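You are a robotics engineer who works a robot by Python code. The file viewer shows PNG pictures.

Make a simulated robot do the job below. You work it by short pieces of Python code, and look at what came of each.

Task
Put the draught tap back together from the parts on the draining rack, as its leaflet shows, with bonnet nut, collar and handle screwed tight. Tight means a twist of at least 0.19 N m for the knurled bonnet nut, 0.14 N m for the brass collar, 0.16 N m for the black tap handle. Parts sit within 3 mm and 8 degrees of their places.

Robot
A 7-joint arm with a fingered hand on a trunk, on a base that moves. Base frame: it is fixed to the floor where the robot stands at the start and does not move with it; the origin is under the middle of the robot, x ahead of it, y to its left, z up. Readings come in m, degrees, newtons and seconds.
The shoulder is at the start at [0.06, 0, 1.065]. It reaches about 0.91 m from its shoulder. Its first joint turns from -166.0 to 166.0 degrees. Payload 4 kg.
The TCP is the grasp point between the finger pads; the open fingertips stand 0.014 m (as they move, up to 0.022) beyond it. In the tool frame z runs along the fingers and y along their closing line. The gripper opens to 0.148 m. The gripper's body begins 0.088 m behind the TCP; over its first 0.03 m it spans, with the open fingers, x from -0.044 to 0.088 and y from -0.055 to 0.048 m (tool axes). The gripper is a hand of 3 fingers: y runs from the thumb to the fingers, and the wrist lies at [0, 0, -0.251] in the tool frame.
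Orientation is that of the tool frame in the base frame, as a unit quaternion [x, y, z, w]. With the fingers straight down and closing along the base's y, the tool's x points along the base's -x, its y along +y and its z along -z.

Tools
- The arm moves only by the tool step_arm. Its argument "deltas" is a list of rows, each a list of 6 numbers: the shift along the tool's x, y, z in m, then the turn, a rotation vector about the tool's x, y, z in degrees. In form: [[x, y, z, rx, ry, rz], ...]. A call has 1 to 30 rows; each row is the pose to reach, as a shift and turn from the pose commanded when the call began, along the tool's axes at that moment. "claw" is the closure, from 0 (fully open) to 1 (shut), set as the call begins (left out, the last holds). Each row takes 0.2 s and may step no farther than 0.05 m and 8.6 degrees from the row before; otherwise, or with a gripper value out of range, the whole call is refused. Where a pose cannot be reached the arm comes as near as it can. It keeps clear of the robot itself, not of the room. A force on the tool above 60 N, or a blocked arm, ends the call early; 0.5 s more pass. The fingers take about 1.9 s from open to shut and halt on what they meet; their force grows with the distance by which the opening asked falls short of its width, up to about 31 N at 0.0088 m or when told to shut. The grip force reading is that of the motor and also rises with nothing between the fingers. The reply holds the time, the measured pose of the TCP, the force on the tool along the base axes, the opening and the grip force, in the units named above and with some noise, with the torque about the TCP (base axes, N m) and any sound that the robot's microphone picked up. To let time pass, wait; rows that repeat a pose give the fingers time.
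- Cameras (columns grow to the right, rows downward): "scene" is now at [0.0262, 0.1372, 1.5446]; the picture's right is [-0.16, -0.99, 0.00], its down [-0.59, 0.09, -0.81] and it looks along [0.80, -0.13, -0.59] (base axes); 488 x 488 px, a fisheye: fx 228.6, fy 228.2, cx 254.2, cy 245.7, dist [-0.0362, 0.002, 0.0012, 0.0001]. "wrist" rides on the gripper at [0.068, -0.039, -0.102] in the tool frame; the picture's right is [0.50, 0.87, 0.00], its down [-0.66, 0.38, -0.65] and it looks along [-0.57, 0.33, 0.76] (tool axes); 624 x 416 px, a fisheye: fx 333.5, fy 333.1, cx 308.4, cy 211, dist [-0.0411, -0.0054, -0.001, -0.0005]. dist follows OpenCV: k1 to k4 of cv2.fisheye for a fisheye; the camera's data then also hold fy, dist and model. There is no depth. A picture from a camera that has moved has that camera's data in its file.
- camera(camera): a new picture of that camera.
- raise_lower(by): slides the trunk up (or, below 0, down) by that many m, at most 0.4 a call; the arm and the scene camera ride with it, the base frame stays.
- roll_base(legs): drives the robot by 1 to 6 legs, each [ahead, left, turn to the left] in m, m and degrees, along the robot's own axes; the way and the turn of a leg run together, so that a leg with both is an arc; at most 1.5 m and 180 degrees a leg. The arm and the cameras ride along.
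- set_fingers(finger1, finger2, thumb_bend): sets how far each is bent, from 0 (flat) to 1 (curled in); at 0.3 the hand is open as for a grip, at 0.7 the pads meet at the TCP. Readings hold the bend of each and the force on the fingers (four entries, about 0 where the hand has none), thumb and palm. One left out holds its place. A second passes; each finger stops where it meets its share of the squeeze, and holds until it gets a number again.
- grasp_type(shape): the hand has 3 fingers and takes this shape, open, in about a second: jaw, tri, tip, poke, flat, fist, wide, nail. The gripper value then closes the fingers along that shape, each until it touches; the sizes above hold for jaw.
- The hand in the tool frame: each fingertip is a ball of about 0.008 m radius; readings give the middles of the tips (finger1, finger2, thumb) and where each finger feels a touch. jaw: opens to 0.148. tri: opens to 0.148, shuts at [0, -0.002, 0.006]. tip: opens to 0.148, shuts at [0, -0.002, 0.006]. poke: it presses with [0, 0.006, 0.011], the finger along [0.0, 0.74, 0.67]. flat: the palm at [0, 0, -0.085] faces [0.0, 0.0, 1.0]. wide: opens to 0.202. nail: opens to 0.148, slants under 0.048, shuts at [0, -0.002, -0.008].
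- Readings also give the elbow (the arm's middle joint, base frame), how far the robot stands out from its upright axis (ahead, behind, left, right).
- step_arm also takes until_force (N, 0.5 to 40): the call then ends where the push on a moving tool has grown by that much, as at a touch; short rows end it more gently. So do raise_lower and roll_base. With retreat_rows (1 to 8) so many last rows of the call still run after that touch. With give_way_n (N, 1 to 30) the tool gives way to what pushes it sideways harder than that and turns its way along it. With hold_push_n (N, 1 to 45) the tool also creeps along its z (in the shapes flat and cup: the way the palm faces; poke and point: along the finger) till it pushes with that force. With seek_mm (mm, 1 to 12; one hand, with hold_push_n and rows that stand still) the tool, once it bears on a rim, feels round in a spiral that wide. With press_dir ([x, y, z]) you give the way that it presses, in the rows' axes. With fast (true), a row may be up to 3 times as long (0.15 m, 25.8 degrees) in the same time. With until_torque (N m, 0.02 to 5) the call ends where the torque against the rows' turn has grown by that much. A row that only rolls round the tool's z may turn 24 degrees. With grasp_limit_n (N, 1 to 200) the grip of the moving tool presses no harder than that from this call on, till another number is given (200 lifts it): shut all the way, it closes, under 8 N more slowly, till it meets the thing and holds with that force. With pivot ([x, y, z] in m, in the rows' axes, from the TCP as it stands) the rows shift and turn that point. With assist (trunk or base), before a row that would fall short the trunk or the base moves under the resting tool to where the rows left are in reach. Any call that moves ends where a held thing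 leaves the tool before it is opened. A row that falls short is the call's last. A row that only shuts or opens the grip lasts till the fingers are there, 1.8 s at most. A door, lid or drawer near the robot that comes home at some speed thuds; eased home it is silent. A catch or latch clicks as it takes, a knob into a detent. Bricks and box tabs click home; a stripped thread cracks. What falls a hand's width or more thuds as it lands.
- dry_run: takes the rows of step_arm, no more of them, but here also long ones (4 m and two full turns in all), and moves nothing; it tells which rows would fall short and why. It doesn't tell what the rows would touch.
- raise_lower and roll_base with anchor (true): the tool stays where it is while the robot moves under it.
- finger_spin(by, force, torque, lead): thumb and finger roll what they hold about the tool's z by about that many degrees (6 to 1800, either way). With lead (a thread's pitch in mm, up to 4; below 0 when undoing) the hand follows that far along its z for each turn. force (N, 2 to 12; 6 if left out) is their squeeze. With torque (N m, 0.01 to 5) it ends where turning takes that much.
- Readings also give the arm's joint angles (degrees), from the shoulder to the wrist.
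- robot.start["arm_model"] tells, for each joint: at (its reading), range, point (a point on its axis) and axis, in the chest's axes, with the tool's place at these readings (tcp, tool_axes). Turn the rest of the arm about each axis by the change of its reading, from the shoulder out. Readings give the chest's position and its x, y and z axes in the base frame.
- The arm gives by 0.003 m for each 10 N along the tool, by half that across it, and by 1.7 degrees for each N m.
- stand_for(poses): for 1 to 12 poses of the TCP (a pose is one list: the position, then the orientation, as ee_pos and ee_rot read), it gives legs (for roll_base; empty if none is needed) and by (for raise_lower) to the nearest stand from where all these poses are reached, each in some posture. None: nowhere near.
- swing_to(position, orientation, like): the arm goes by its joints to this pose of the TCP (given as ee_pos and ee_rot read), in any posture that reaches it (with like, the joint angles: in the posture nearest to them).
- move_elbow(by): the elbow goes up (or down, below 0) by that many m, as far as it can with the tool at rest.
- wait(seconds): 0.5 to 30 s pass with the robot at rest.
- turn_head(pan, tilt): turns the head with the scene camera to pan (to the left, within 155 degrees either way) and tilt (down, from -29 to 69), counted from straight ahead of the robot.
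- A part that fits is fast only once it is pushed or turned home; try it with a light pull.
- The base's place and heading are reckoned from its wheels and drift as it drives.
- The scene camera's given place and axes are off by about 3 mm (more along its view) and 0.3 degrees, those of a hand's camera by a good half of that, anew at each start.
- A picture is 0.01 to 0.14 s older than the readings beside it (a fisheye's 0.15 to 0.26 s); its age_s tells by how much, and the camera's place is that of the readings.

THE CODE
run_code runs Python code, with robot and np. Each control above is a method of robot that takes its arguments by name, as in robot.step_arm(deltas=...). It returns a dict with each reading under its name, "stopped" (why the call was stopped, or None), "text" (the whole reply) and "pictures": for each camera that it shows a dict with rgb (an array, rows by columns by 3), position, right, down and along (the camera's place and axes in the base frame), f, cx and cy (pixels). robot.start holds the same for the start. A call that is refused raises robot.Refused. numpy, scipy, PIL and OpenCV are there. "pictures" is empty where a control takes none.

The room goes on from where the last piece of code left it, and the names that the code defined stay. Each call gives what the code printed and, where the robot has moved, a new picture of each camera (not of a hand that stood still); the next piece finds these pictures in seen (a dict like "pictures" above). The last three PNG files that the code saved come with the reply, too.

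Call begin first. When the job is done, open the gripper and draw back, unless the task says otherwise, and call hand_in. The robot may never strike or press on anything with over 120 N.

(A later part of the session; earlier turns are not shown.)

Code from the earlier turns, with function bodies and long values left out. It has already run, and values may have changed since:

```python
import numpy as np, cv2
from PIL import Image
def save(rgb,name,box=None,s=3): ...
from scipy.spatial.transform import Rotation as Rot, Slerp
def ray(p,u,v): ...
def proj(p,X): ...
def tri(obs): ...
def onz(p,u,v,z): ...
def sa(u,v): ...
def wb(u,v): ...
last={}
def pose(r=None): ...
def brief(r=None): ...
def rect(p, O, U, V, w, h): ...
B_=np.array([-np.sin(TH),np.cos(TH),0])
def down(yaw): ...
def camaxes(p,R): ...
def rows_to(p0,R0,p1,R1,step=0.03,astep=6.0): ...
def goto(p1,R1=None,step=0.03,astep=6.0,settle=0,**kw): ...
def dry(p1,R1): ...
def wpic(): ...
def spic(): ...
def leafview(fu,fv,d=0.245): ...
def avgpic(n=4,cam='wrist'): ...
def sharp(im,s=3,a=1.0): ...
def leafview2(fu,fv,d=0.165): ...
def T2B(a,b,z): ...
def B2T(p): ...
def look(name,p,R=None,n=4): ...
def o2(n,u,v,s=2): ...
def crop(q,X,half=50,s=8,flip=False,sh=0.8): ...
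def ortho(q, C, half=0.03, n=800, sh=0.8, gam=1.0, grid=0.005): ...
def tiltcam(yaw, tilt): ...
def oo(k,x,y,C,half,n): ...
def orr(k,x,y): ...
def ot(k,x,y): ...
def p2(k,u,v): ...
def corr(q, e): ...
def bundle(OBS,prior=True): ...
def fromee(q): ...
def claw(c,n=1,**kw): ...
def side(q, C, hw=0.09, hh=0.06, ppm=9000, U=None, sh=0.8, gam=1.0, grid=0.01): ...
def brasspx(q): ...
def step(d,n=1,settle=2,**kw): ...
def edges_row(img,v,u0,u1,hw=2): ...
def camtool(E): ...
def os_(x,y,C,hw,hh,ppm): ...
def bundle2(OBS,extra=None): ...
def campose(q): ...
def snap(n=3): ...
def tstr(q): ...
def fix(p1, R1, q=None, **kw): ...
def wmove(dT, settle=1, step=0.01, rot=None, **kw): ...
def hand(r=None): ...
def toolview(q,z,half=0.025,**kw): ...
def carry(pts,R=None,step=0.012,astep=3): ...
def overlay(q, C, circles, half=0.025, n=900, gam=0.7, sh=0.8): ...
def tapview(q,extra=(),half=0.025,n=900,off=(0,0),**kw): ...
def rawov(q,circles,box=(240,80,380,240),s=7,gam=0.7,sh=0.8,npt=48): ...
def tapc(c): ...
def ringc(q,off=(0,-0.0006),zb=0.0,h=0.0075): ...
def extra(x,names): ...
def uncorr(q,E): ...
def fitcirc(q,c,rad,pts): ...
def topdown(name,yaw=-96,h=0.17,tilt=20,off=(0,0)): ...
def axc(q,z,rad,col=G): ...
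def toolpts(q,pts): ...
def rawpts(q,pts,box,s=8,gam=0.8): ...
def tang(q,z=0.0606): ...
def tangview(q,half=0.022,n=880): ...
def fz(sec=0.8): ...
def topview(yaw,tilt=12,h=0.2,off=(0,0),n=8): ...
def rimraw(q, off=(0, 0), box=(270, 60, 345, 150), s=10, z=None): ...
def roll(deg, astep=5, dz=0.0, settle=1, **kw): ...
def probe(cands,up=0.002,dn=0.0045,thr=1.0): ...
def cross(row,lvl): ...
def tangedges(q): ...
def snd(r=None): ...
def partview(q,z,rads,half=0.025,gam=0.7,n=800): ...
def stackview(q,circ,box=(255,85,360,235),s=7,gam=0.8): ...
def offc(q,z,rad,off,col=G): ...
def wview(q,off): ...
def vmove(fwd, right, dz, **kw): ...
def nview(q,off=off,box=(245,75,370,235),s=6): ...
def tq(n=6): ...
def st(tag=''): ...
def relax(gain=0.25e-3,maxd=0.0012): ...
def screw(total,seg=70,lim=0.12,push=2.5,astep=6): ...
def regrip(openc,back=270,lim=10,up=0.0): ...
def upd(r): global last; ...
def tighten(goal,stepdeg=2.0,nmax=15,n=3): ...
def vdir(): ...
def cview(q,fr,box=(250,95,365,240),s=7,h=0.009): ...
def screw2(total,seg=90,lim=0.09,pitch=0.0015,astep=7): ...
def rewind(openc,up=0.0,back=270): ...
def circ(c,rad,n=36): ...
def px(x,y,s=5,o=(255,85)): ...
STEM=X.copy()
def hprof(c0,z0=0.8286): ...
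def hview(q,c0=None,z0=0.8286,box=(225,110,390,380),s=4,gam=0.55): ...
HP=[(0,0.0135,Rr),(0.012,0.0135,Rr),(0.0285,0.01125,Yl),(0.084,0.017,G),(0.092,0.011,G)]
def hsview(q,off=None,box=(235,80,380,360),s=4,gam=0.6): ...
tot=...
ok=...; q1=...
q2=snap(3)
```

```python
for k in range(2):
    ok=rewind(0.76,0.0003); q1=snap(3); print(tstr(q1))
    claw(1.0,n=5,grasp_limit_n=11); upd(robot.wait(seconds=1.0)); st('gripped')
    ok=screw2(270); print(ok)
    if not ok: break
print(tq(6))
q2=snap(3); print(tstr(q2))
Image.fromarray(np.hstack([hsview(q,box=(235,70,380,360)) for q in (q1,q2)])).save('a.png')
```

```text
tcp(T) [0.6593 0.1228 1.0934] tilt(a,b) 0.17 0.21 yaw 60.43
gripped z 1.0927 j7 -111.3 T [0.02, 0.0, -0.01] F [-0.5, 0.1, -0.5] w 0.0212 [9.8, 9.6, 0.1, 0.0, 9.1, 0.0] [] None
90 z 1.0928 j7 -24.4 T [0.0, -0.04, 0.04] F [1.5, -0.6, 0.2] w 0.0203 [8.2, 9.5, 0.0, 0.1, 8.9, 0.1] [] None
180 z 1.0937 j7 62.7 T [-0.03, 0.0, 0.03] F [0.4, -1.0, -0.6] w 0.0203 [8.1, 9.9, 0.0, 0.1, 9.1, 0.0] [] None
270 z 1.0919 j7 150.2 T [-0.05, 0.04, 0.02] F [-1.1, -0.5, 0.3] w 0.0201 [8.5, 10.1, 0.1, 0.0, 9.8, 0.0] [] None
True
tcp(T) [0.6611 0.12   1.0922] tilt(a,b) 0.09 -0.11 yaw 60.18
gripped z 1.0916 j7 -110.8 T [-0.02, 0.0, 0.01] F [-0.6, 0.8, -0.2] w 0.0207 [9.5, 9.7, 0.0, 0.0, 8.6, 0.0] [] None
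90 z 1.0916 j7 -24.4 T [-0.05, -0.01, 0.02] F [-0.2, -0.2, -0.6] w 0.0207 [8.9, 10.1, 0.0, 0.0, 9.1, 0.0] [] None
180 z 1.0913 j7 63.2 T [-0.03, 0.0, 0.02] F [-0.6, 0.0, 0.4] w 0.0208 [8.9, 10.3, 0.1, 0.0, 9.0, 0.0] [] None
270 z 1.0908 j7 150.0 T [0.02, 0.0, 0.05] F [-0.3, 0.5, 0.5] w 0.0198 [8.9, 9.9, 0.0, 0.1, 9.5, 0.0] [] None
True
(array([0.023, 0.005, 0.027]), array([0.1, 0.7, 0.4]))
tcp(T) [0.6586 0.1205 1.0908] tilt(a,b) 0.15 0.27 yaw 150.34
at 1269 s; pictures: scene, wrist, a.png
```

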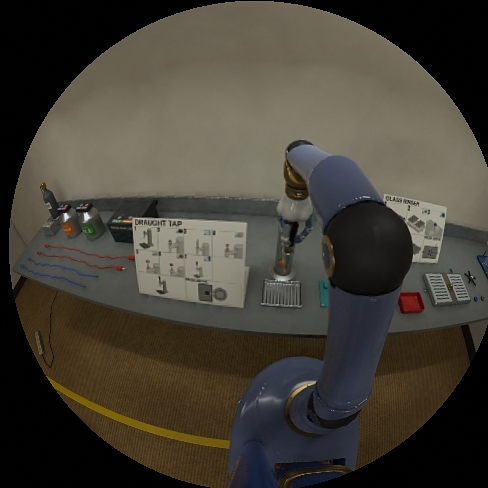

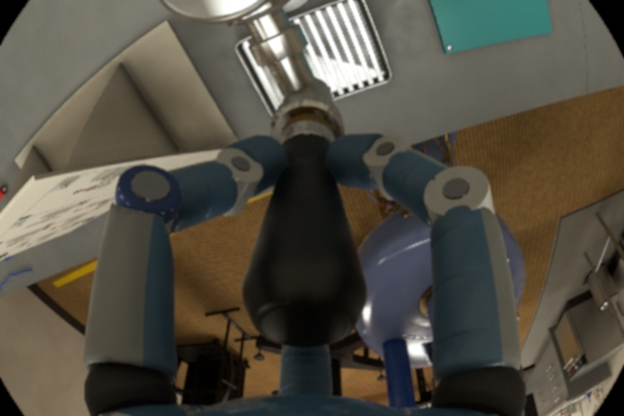

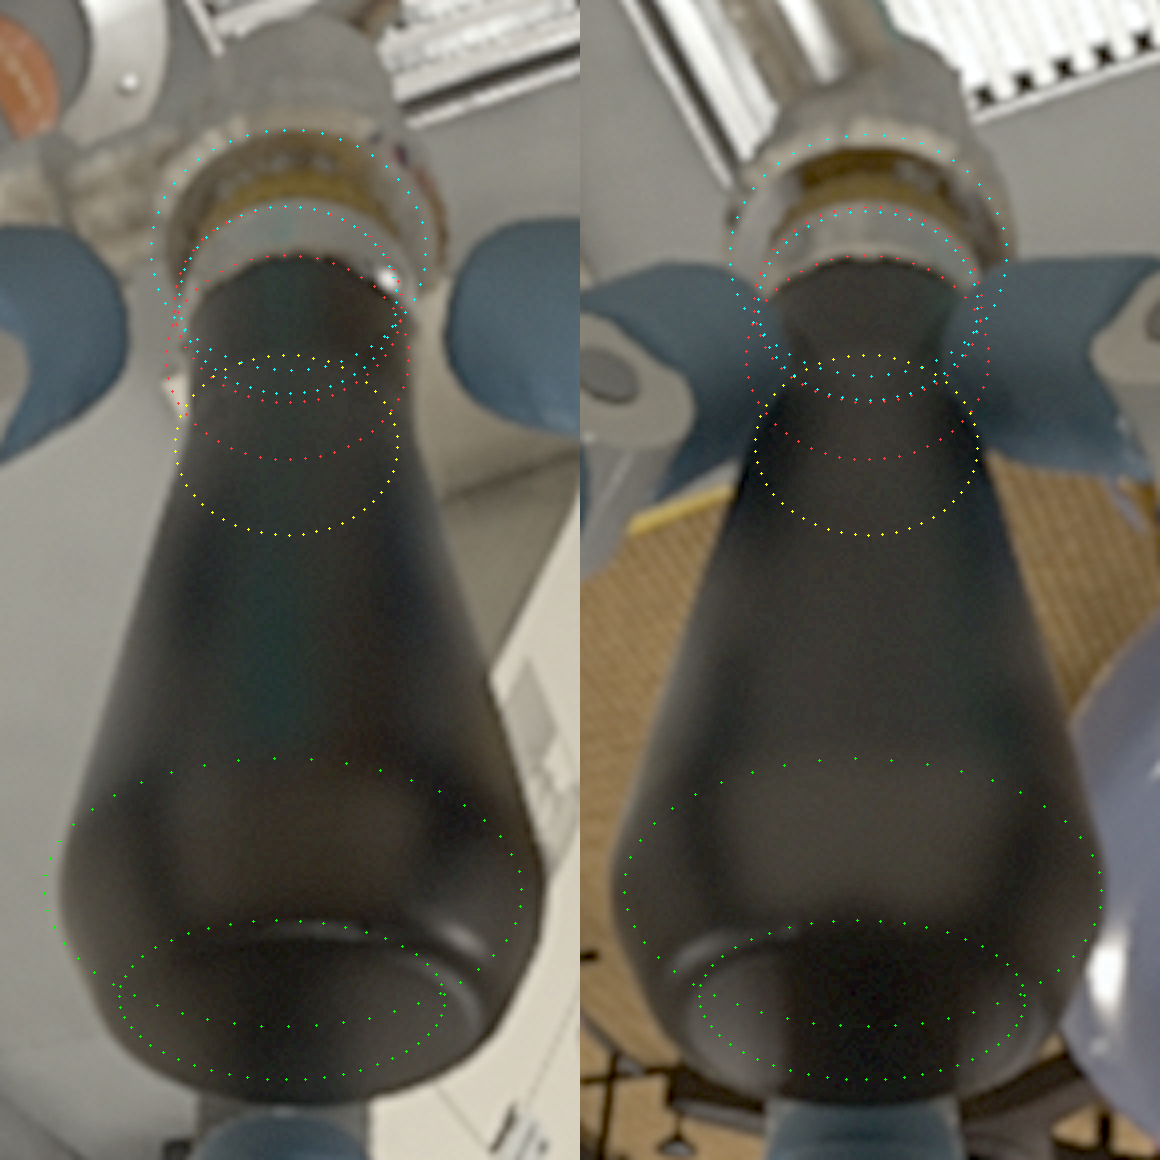

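```python
ok=rewind(0.76,0.0003); q1=snap(3); print(tstr(q1))
claw(1.0,n=5,grasp_limit_n=11); upd(robot.wait(seconds=1.0)); st('gripped')
ok=screw2(270); print(ok)
print(tq(6))
q2=snap(3); print(tstr(q2))
Image.fromarray(np.hstack([hsview(q,box=(235,70,380,360)) for q in (q1,q2)])).save('a.png')
```

```text
tcp(T) [0.6603 0.1203 1.0928] tilt(a,b) 0.05 0.02 yaw 60.45
gripped z 1.0914 j7 -110.9 T [-0.01, 0.02, -0.02] F [0.0, -1.1, 0.4] w 0.0195 [9.7, 9.2, 0.1, 0.0, 9.5, 0.1] [] None
90 z 1.0907 j7 -24.4 T [-0.04, 0.01, 0.13] F [0.9, -0.8, 1.5] w 0.0197 [10.4, 8.3, 0.0, 0.0, 11.3, 0.1] [] None
180 z 1.0908 j7 -2.8 T [0.01, -0.01, 0.15] F [-0.3, -0.6, 0.8] w 0.0197 [11.2, 10.1, 0.0, 0.0, 10.4, 0.1] [] stopped in row 5: the torque grew by the amount asked; the commanded pose is now the measured one
False
(array([-0.015, -0.002,  0.123]), array([ 0.4, -0.3,  0.9]))
tcp(T) [0.6596 0.1189 1.0912] tilt(a,b) 0.05 -0.12 yaw -52.10
at 1291 s; pictures: scene, wrist, a.png
```

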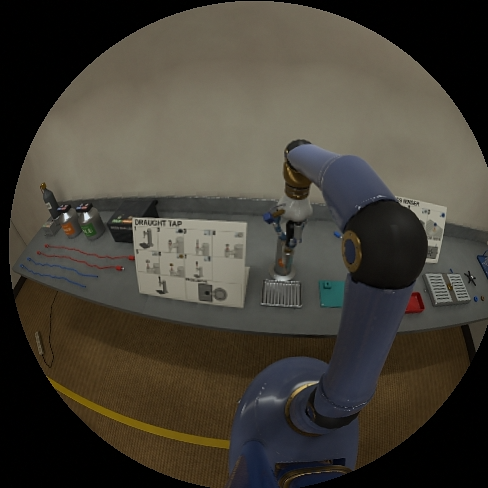

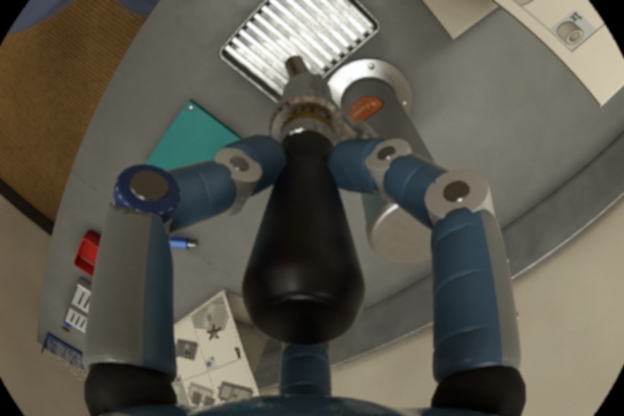

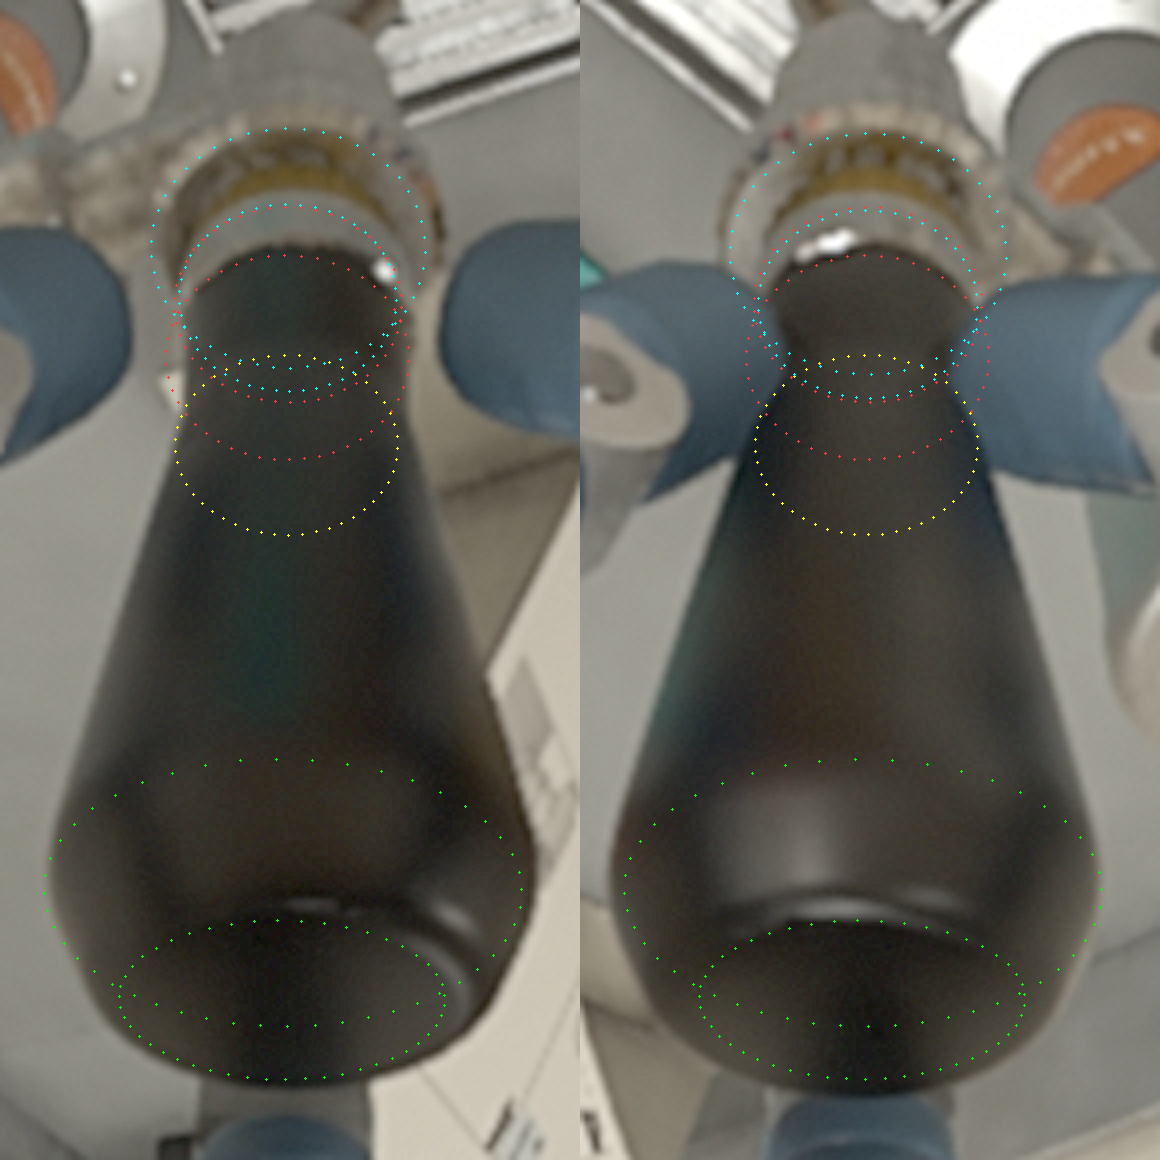

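```python
rewind(0.78,0.0,back=30); print('free',tq(8))
claw(1.0,n=5,grasp_limit_n=22); upd(robot.wait(seconds=1.2)); st('gripped')
print(relax()); print('gripped',tq(6))
ok=tighten(0.23,2.0,20); print(ok); print(tq(10)); st('end')
```

```text
free (array([0.001, 0.01 , 0.014]), array([ 0.1, -0.1,  0. ]))
gripped z 1.0911 j7 -31.5 T [-0.01, 0.03, 0.0] F [-0.3, 0.2, -0.2] w 0.0181 [14.4, 12.1, 0.0, 0.0, 14.5, 0.1] [] None
[-0.46 -0.24  0.01]
gripped (array([-0.008,  0.035,  0.005]), array([-0.5,  0.1, -0. ]))
2.0 0.04 [ 0.007  0.05  -0.007] [-0.7  0.3  0. ] [15.7, 12.4, 0.0, 0.1, 15.8, 0.1] 0.0182
4.0 0.08 [-0.003  0.03   0.063] [-0.3 -0.3  0.1] [21.2, 17.3, 0.1, 0.0, 21.3, 0.0] 0.0179
6.0 0.17 [-0.013  0.03   0.11 ] [-0.8 -0.2 -0. ] [21.6, 17.2, 0.0, 0.0, 21.5, 0.0] 0.0181
8.0 0.16 [-0.017  0.06   0.157] [-0.9 -0.8  0.2] [21.6, 17.5, 0.1, 0.0, 21.9, 0.0] 0.0182
10.0 0.16 [-0.01  0.04  0.16] [-0.6  0.9  0.6] [21.1, 19.8, 0.0, 0.1, 20.5, 0.1] 0.0179
12.0 0.19 [-0.023  0.02   0.15 ] [-0.2  0.5  0. ] [20.5, 20.9, 0.1, 0.1, 22.3, 0.0] 0.018
14.0 0.18 [0.01 0.05 0.15] [-0.3  0.7  1. ] [20.6, 19.9, 0.1, 0.1, 23.8, 0.0] 0.018
16.0 0.17 [0.007 0.003 0.163] [0.2 0.4 0.4] [20.3, 18.1, 0.0, 0.0, 24.0, 0.0] 0.0185
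18.0 0.17 [0.01  0.033 0.2  ] [-0.3  2.2  0.9] [20.5, 17.7, 0.0, 0.1, 23.6, 0.1] 0.0188
20.0 0.28 [0.   0.04 0.25] [-0.4  2.   0.6] [19.7, 18.9, 0.0, 0.0, 25.1, 0.0] 0.0188
True
(array([0.033, 0.035, 0.254]), array([-0.4,  2.2,  0.3]))
end z 1.0911 j7 -12.6 T [0.04, 0.01, 0.25] F [-0.7, 2.1, 0.2] w 0.0194 [18.9, 19.0, 0.1, 0.1, 25.2, 0.0] [] None
at 1340 s; pictures: scene, wrist
```

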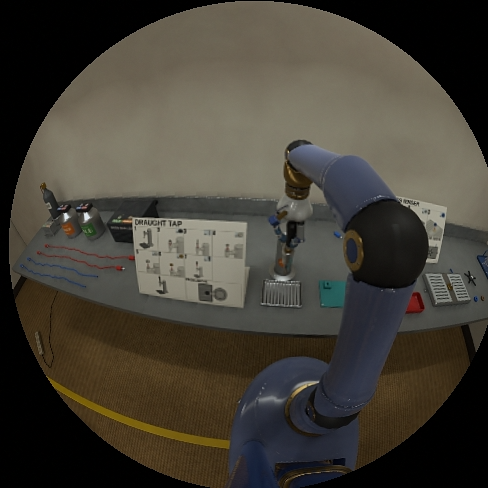

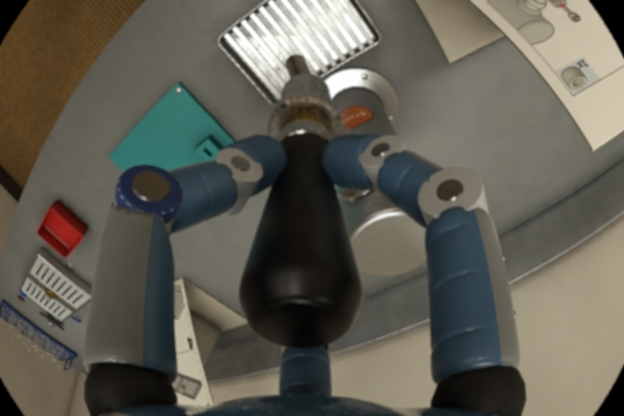

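```python
rewind(0.78,0.0,back=30); print('free',tq(8))
q1=snap(3); print(tstr(q1))
claw(1.0,n=5,grasp_limit_n=22); upd(robot.wait(seconds=2.5)); st('gripped')
print(relax()); print('gripped',tq(6))
ok=tighten(0.225,2.0,14); print(ok); print(tq(10)); st('end')
Image.fromarray(hsview(q1,box=(235,70,380,360))).save('a.png')
```

```text
free (array([-0.003, -0.015,  0.004]), array([ 0. ,  0.3, -0.2]))
tcp(T) [0.6611 0.1193 1.0912] tilt(a,b) -0.20 0.09 yaw -12.28
gripped z 1.0897 j7 -41.1 T [0.0, -0.02, 0.04] F [-0.1, -0.1, 0.5] w 0.0185 [15.4, 12.3, 0.0, 0.0, 15.7, 0.0] [] None
[-0.15 -0.25  0.47]
gripped (array([-0.005,  0.015, -0.005]), array([-0. ,  0.2, -0.1]))
2.0 -0.02 [-0.007  0.033  0.007] [-0.1 -0.5 -0.1] [15.7, 11.9, 0.0, 0.0, 17.2, 0.0] 0.0188
4.0 0.06 [0.02  0.02  0.077] [-0.1 -0.   0.4] [21.7, 16.3, 0.0, 0.0, 23.8, 0.1] 0.0195
6.0 0.14 [0.007 0.017 0.137] [ 0.3 -0.5  0. ] [21.4, 15.6, 0.0, 0.1, 23.8, 0.0] 0.0195
8.0 0.22 [0.023 0.01  0.18 ] [-0.2 -1.4 -0.4] [21.0, 15.2, 0.0, 0.1, 24.9, 0.0] 0.0194
10.0 0.19 [-0.003  0.     0.197] [-0.2 -1.1 -0.1] [20.5, 15.5, 0.0, 0.0, 24.2, 0.0] 0.0186
12.0 0.19 [-0.007 -0.003  0.167] [-0.3  0.4  0.3] [19.8, 18.4, 0.0, 0.0, 25.0, 0.0] 0.0187
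14.0 0.24 [0.017 0.01  0.197] [0.1 1.2 0.2] [20.9, 15.9, 0.0, 0.0, 22.9, 0.0] 0.0187
16.0 0.18 [ 0.027 -0.037  0.147] [ 0.  -0.4  0.3] [22.6, 16.6, 0.0, 0.0, 22.2, 0.1] 0.0191
18.0 0.07 [0.057 0.02  0.147] [-0.9 -1.1  0.4] [23.7, 16.8, 0.0, 0.1, 21.5, 0.1] 0.0189
20.0 0.19 [ 0.023 -0.023  0.187] [-0.6 -0.7 -0.5] [23.9, 18.0, 0.0, 0.0, 20.5, 0.1] 0.0184
22.0 0.24 [0.    0.053 0.24 ] [-0.2 -1.7  0.3] [24.3, 18.5, 0.0, 0.1, 20.2, 0.0] 0.0185
True
(array([0.007, 0.016, 0.267]), array([-0.3, -1.9, -0.2]))
end z 1.092 j7 -20.1 T [0.0, 0.04, 0.25] F [0.4, -1.9, -0.3] w 0.0182 [24.2, 20.3, 0.0, 0.0, 18.5, 0.1] [] None
at 1397 s; pictures: scene, wrist, a.png
```

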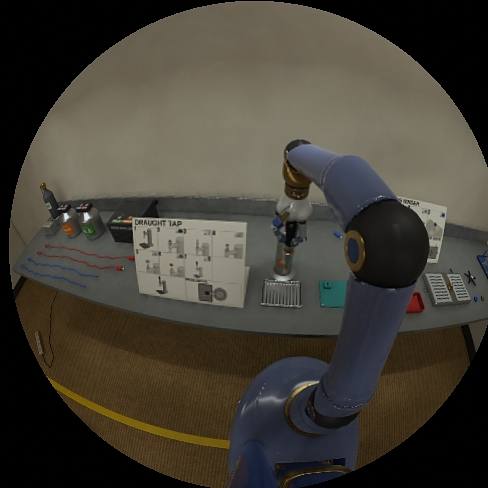

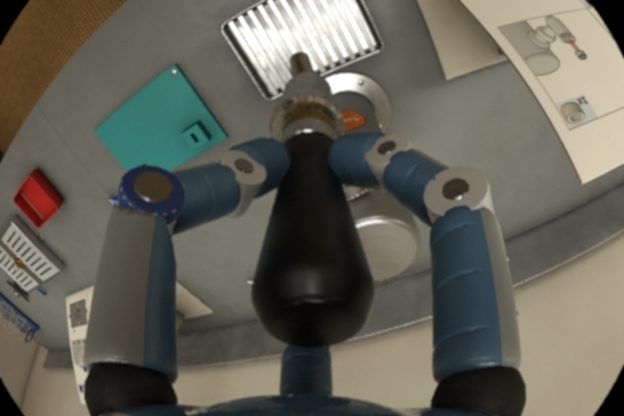

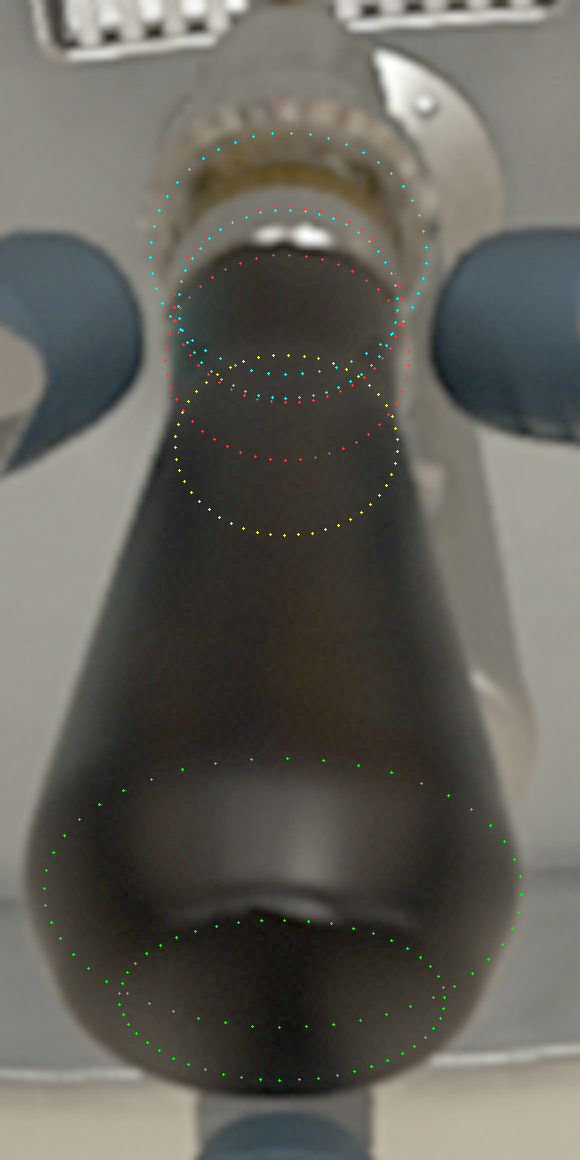

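```python
claw(0.62,n=5); st('open')
q1=snap(3); print(tstr(q1))
r=wmove([0,0,0.10],step=0.006,until_force=3); st('up')
fq=[]
q=snap(3); print(tstr(q)); fq.append(q)
for a in (-80,170):
    r=roll(a,astep=12); q=snap(3); print(tstr(q)); fq.append(q)
def fview(q,box=(260,50,355,185),s=5):
    c=lambda z: np.array([STEM[0],STEM[1],z])
    return rawov(q,[(c(1.0555+z),r_,col) for z,r_,col in HP]+[(c(1.043),0.0175,(0,255,255))],box=box,s=s,gam=0.6)
Image.fromarray(np.hstack([fview(q) for q in fq])).save('a.png')
Image.fromarray(hsview(q1,box=(235,70,380,360))).save('b.png')
```

```text
open z 1.091 j7 -19.6 T [0.01, -0.03, 0.01] F [-0.4, -0.2, 0.4] w 0.0565 [0.0, 0.0, 0.0, 0.0, 0.0, 0.0] [] None
tcp(T) [0.6605 0.1203 1.0925] tilt(a,b) 0.02 -0.32 yaw -34.17
up z 1.1915 j7 -19.5 T [-0.04, -0.02, 0.01] F [0.2, 1.4, 0.6] w 0.0565 [0.0, 0.1, 0.1, 0.0, 0.0, 0.0] [] None
tcp(T) [0.6605 0.1204 1.1904] tilt(a,b) -0.01 -0.30 yaw -34.19
tcp(T) [0.6616 0.1211 1.1922] tilt(a,b) 0.05 -0.06 yaw 45.75
tcp(T) [0.6595 0.1202 1.1916] tilt(a,b) -0.15 0.05 yaw -124.24
at 1411 s; pictures: scene, wrist, a.png, b.png
```

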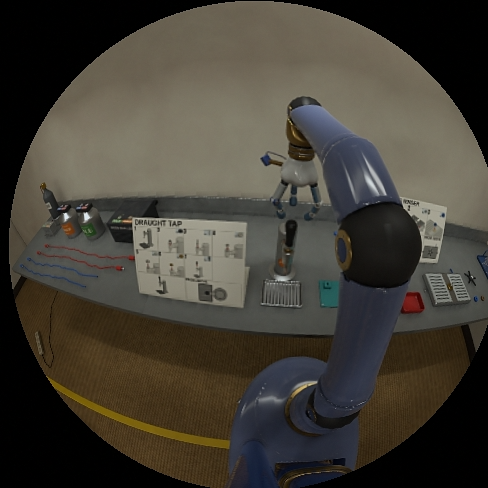

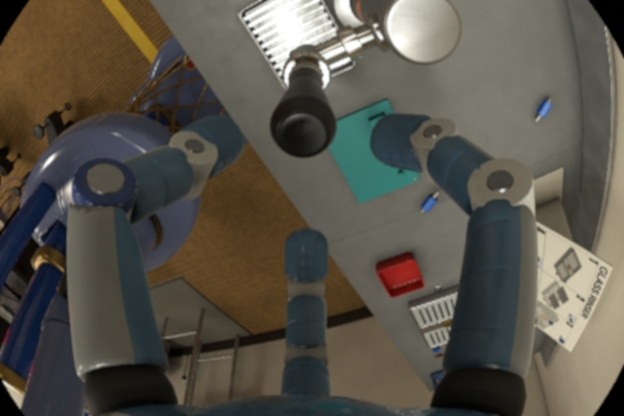

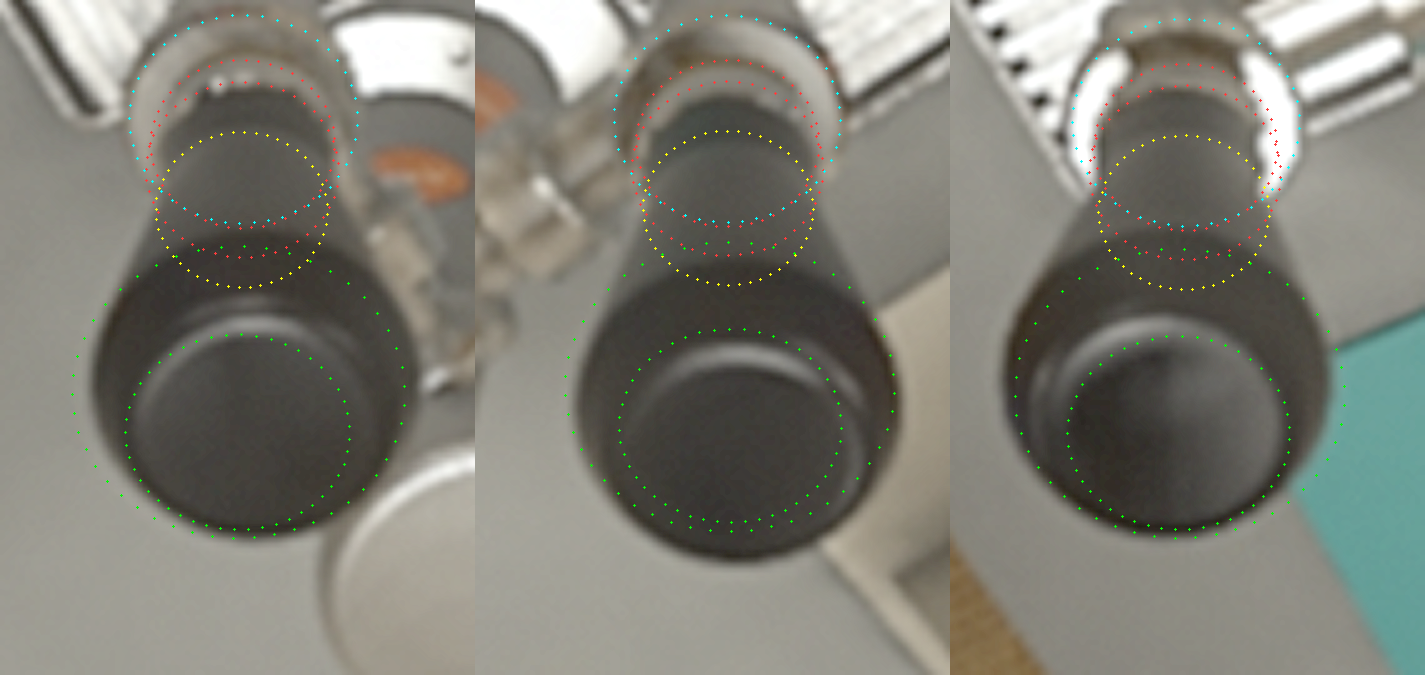

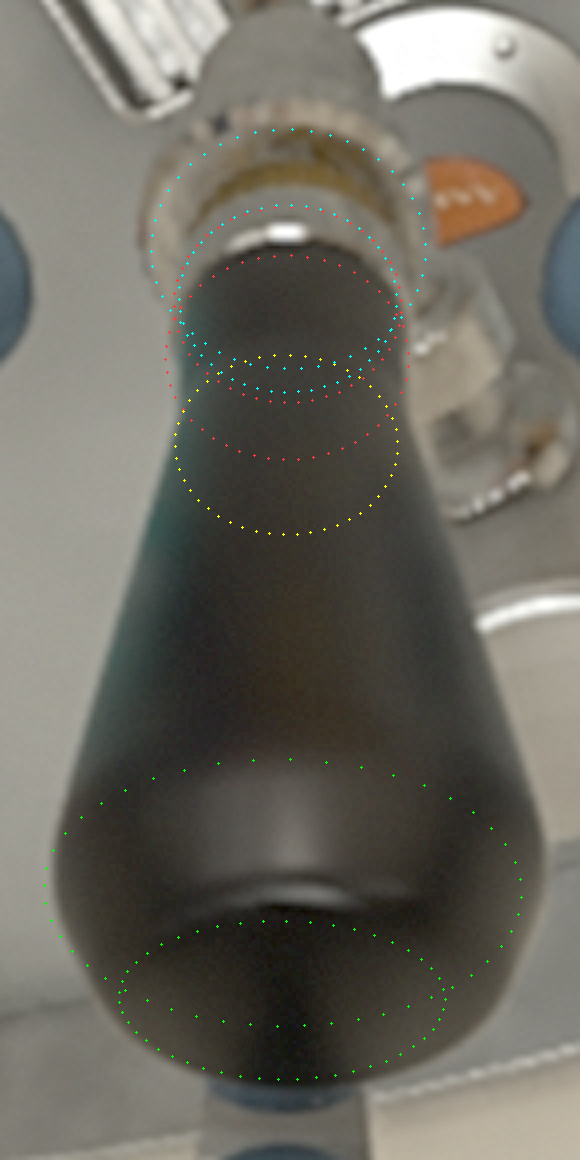

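```python
r=goto(T2B(0.51,0.09,1.19),down(-25),step=0.02,astep=6); st('back')
r=goto(T2B(0.51,0.09,1.02),down(-25),step=0.015,settle=1,until_force=4); st('low')
q=snap(4); print(tstr(q))
C=np.array([STEM[0],STEM[1],1.06])
d=C-np.array(q['position']); d[2]=0; d/=np.linalg.norm(d); U=np.cross(d,[0,0,1])
Image.fromarray(side(q,C,hw=0.06,hh=0.075,ppm=7000,U=U,gam=0.7)).save('a.png')
```

```text
back z 1.1901 j7 -25.5 T [0.01, 0.0, -0.01] F [0.1, 0.9, -0.5] w 0.0565 [0.0, 0.1, 0.1, 0.0, 0.0, 0.1] [] None
low z 1.0214 j7 -26.0 T [-0.03, -0.02, 0.01] F [0.5, -0.5, -0.1] w 0.0565 [0.1, 0.0, 0.0, 0.0, 0.1, 0.0] [] None
tcp(T) [0.5108 0.0919 1.02  ] tilt(a,b) -0.18 -0.05 yaw -25.28
at 1423 s; pictures: scene, wrist, a.png
```

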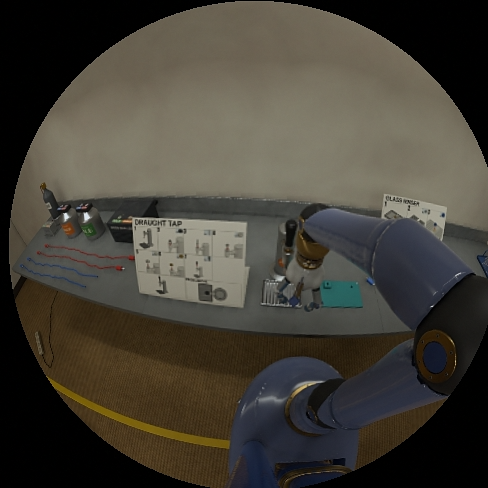

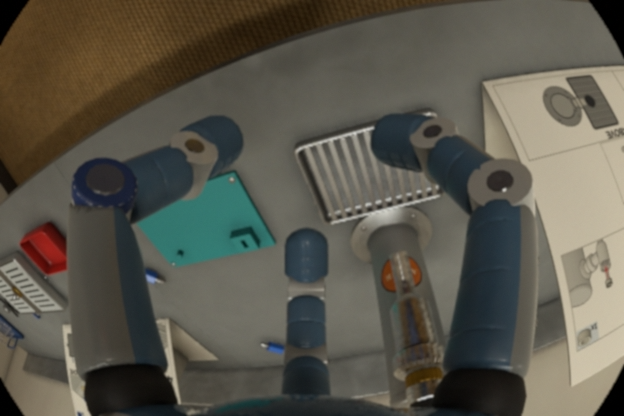

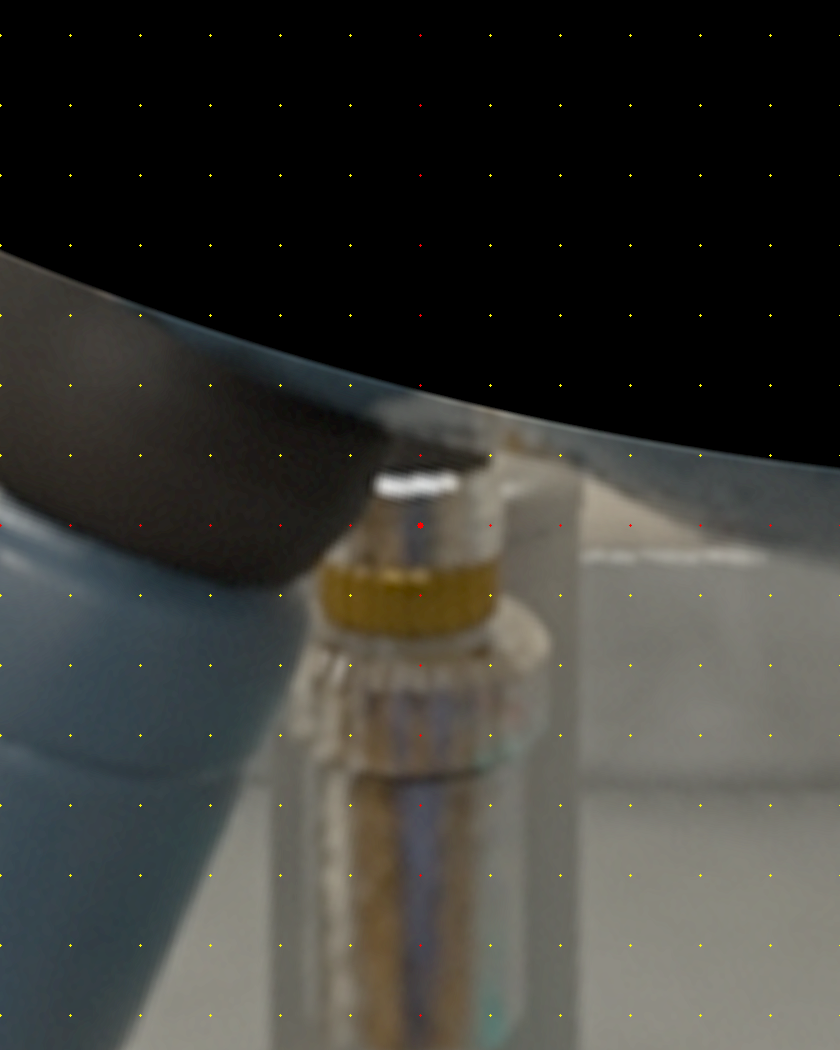

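```python
R1=Rot.from_rotvec(np.radians(-28)*B_)*down(-22)
print(B2T(R1.apply([0,0,1])))
r=goto(T2B(0.54,0.10,1.05),R1,step=0.015,astep=4,settle=1,until_force=4); st('tilt')
q=snap(4); print(tstr(q))
C=np.array([STEM[0],STEM[1],1.07])
d=C-np.array(q['position']); d[2]=0; d/=np.linalg.norm(d); U=np.cross(d,[0,0,1])
Image.fromarray(side(q,C,hw=0.06,hh=0.095,ppm=5500,U=U,gam=0.7)).save('a.png')
Image.fromarray(cv2.resize(q['rgb'][::-1,::-1].copy(),None,fx=2,fy=2,interpolation=cv2.INTER_CUBIC)).save('b.png')
```

```text
[ 0.4695  0.     -0.8829]
tilt z 1.049 j7 -11.4 T [-0.03, 0.02, 0.01] F [0.1, -0.1, 0.0] w 0.0566 [0.0, 0.0, 0.1, 0.0, 0.1, 0.0] [] None
tcp(T) [0.5385 0.1004 1.0493] tilt(a,b) 26.62 0.11 yaw -25.30
at 1425 s; pictures: scene, wrist, a.png, b.png
```

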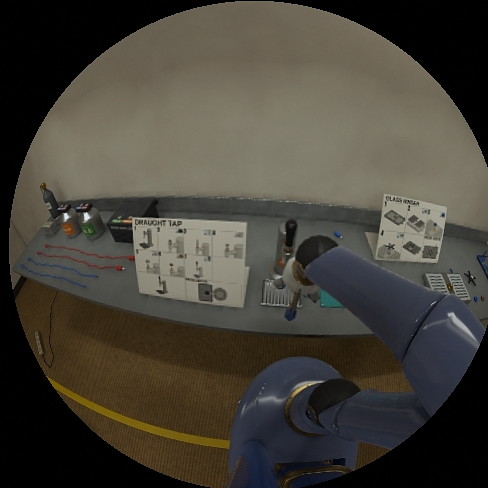

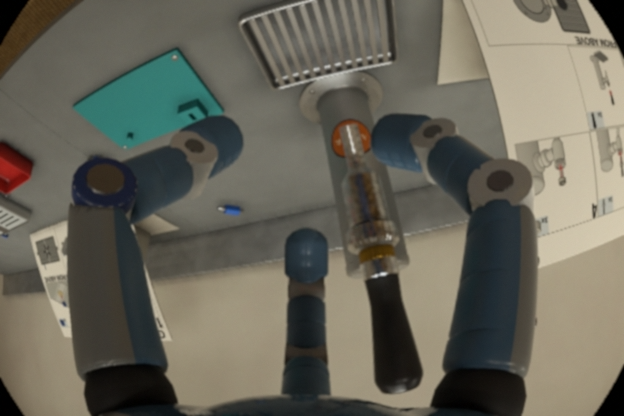

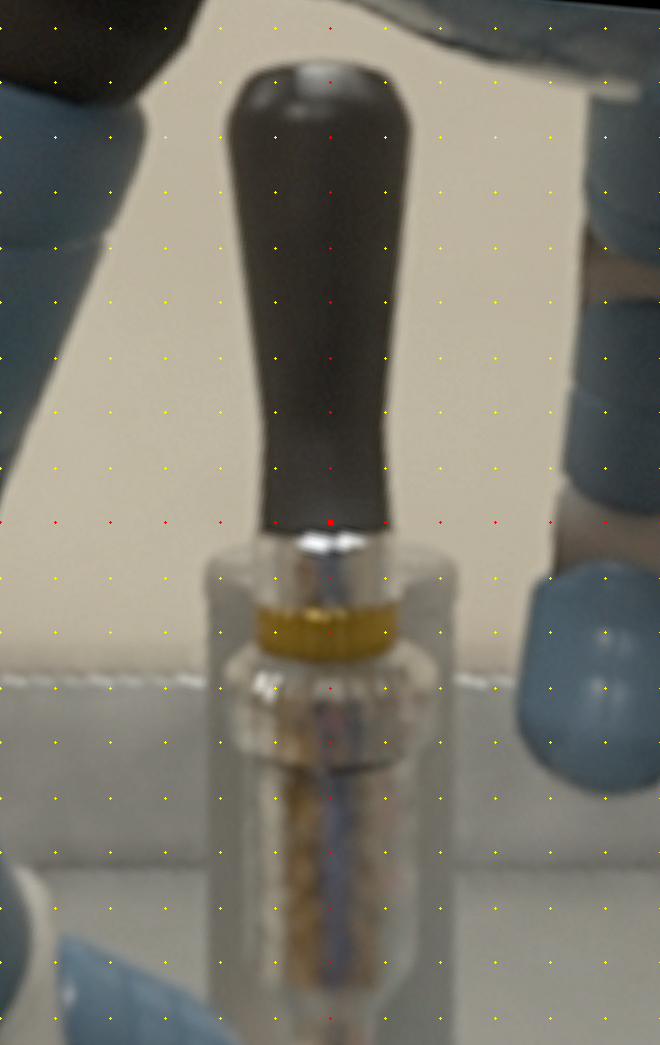

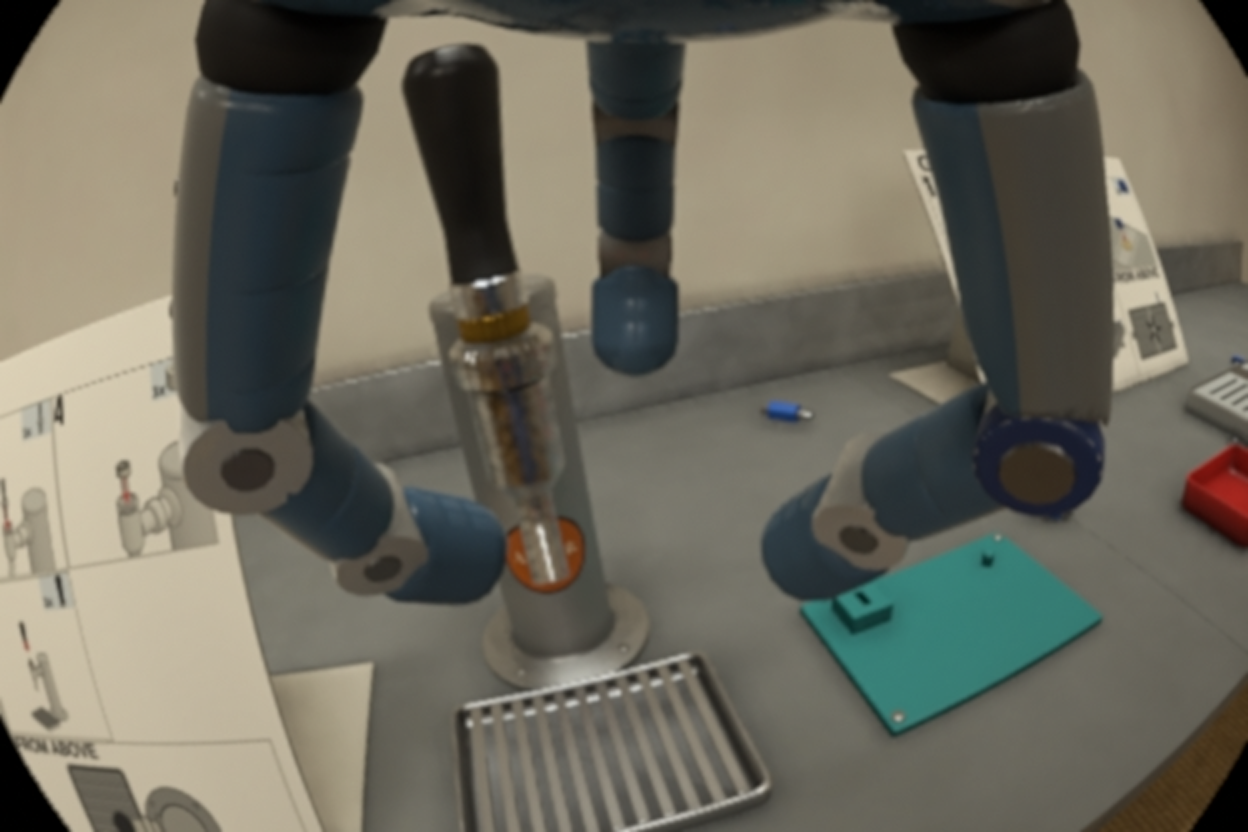

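```python
r=goto(T2B(0.50,-0.08,1.15),down(-25),step=0.02,astep=4,settle=1,until_force=5); st('clear')
upd(robot.grasp_type(shape='jaw')); claw(0.0,n=4,grasp_limit_n=200); upd(robot.wait(seconds=2)); st('open')
s=robot.camera(camera='scene')['pictures']['scene']['rgb']
Image.fromarray(cv2.resize(s[170:340,110:470],None,fx=3.5,fy=3.5,interpolation=cv2.INTER_CUBIC)).save('a.png')
```

```text
clear z 1.1495 j7 -52.2 T [-0.02, 0.02, 0.0] F [-0.3, -0.7, 0.1] w 0.0566 [0.0, 0.0, 0.0, 0.1, 0.0, 0.0] [] None
open z 1.1494 j7 -52.1 T [-0.02, -0.01, 0.0] F [-0.6, 0.3, 0.5] w 0.1479 [0.1, 0.1, 0.0, 0.0, 0.0, 0.0] [] None
at 1438 s; pictures: scene, wrist, a.png
```

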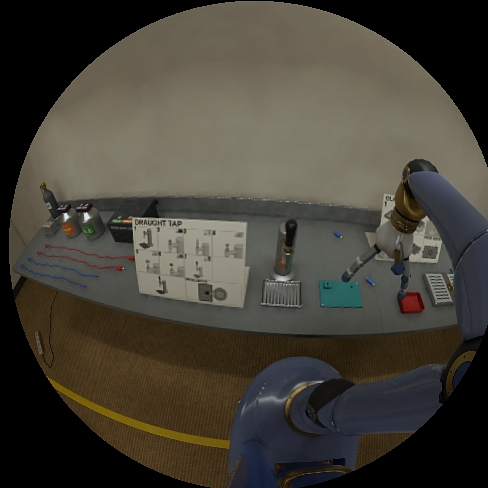

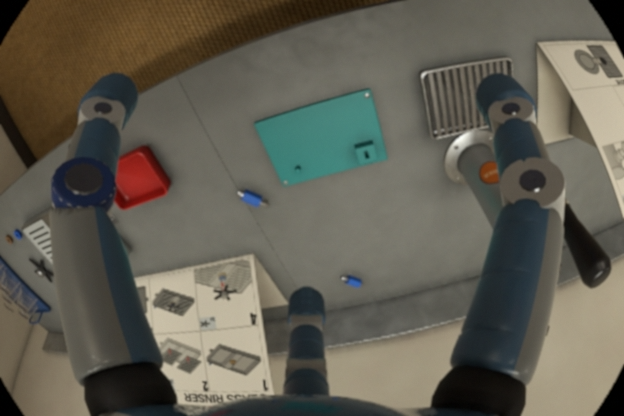

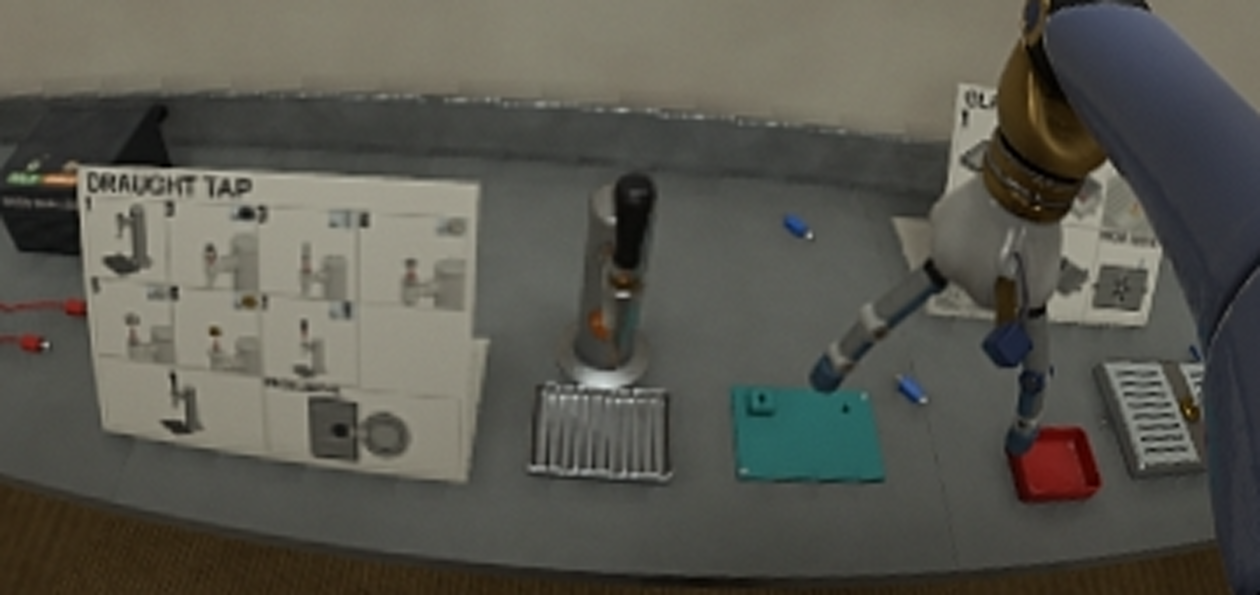

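Request:
hand_in()

```text
Handed in.
```

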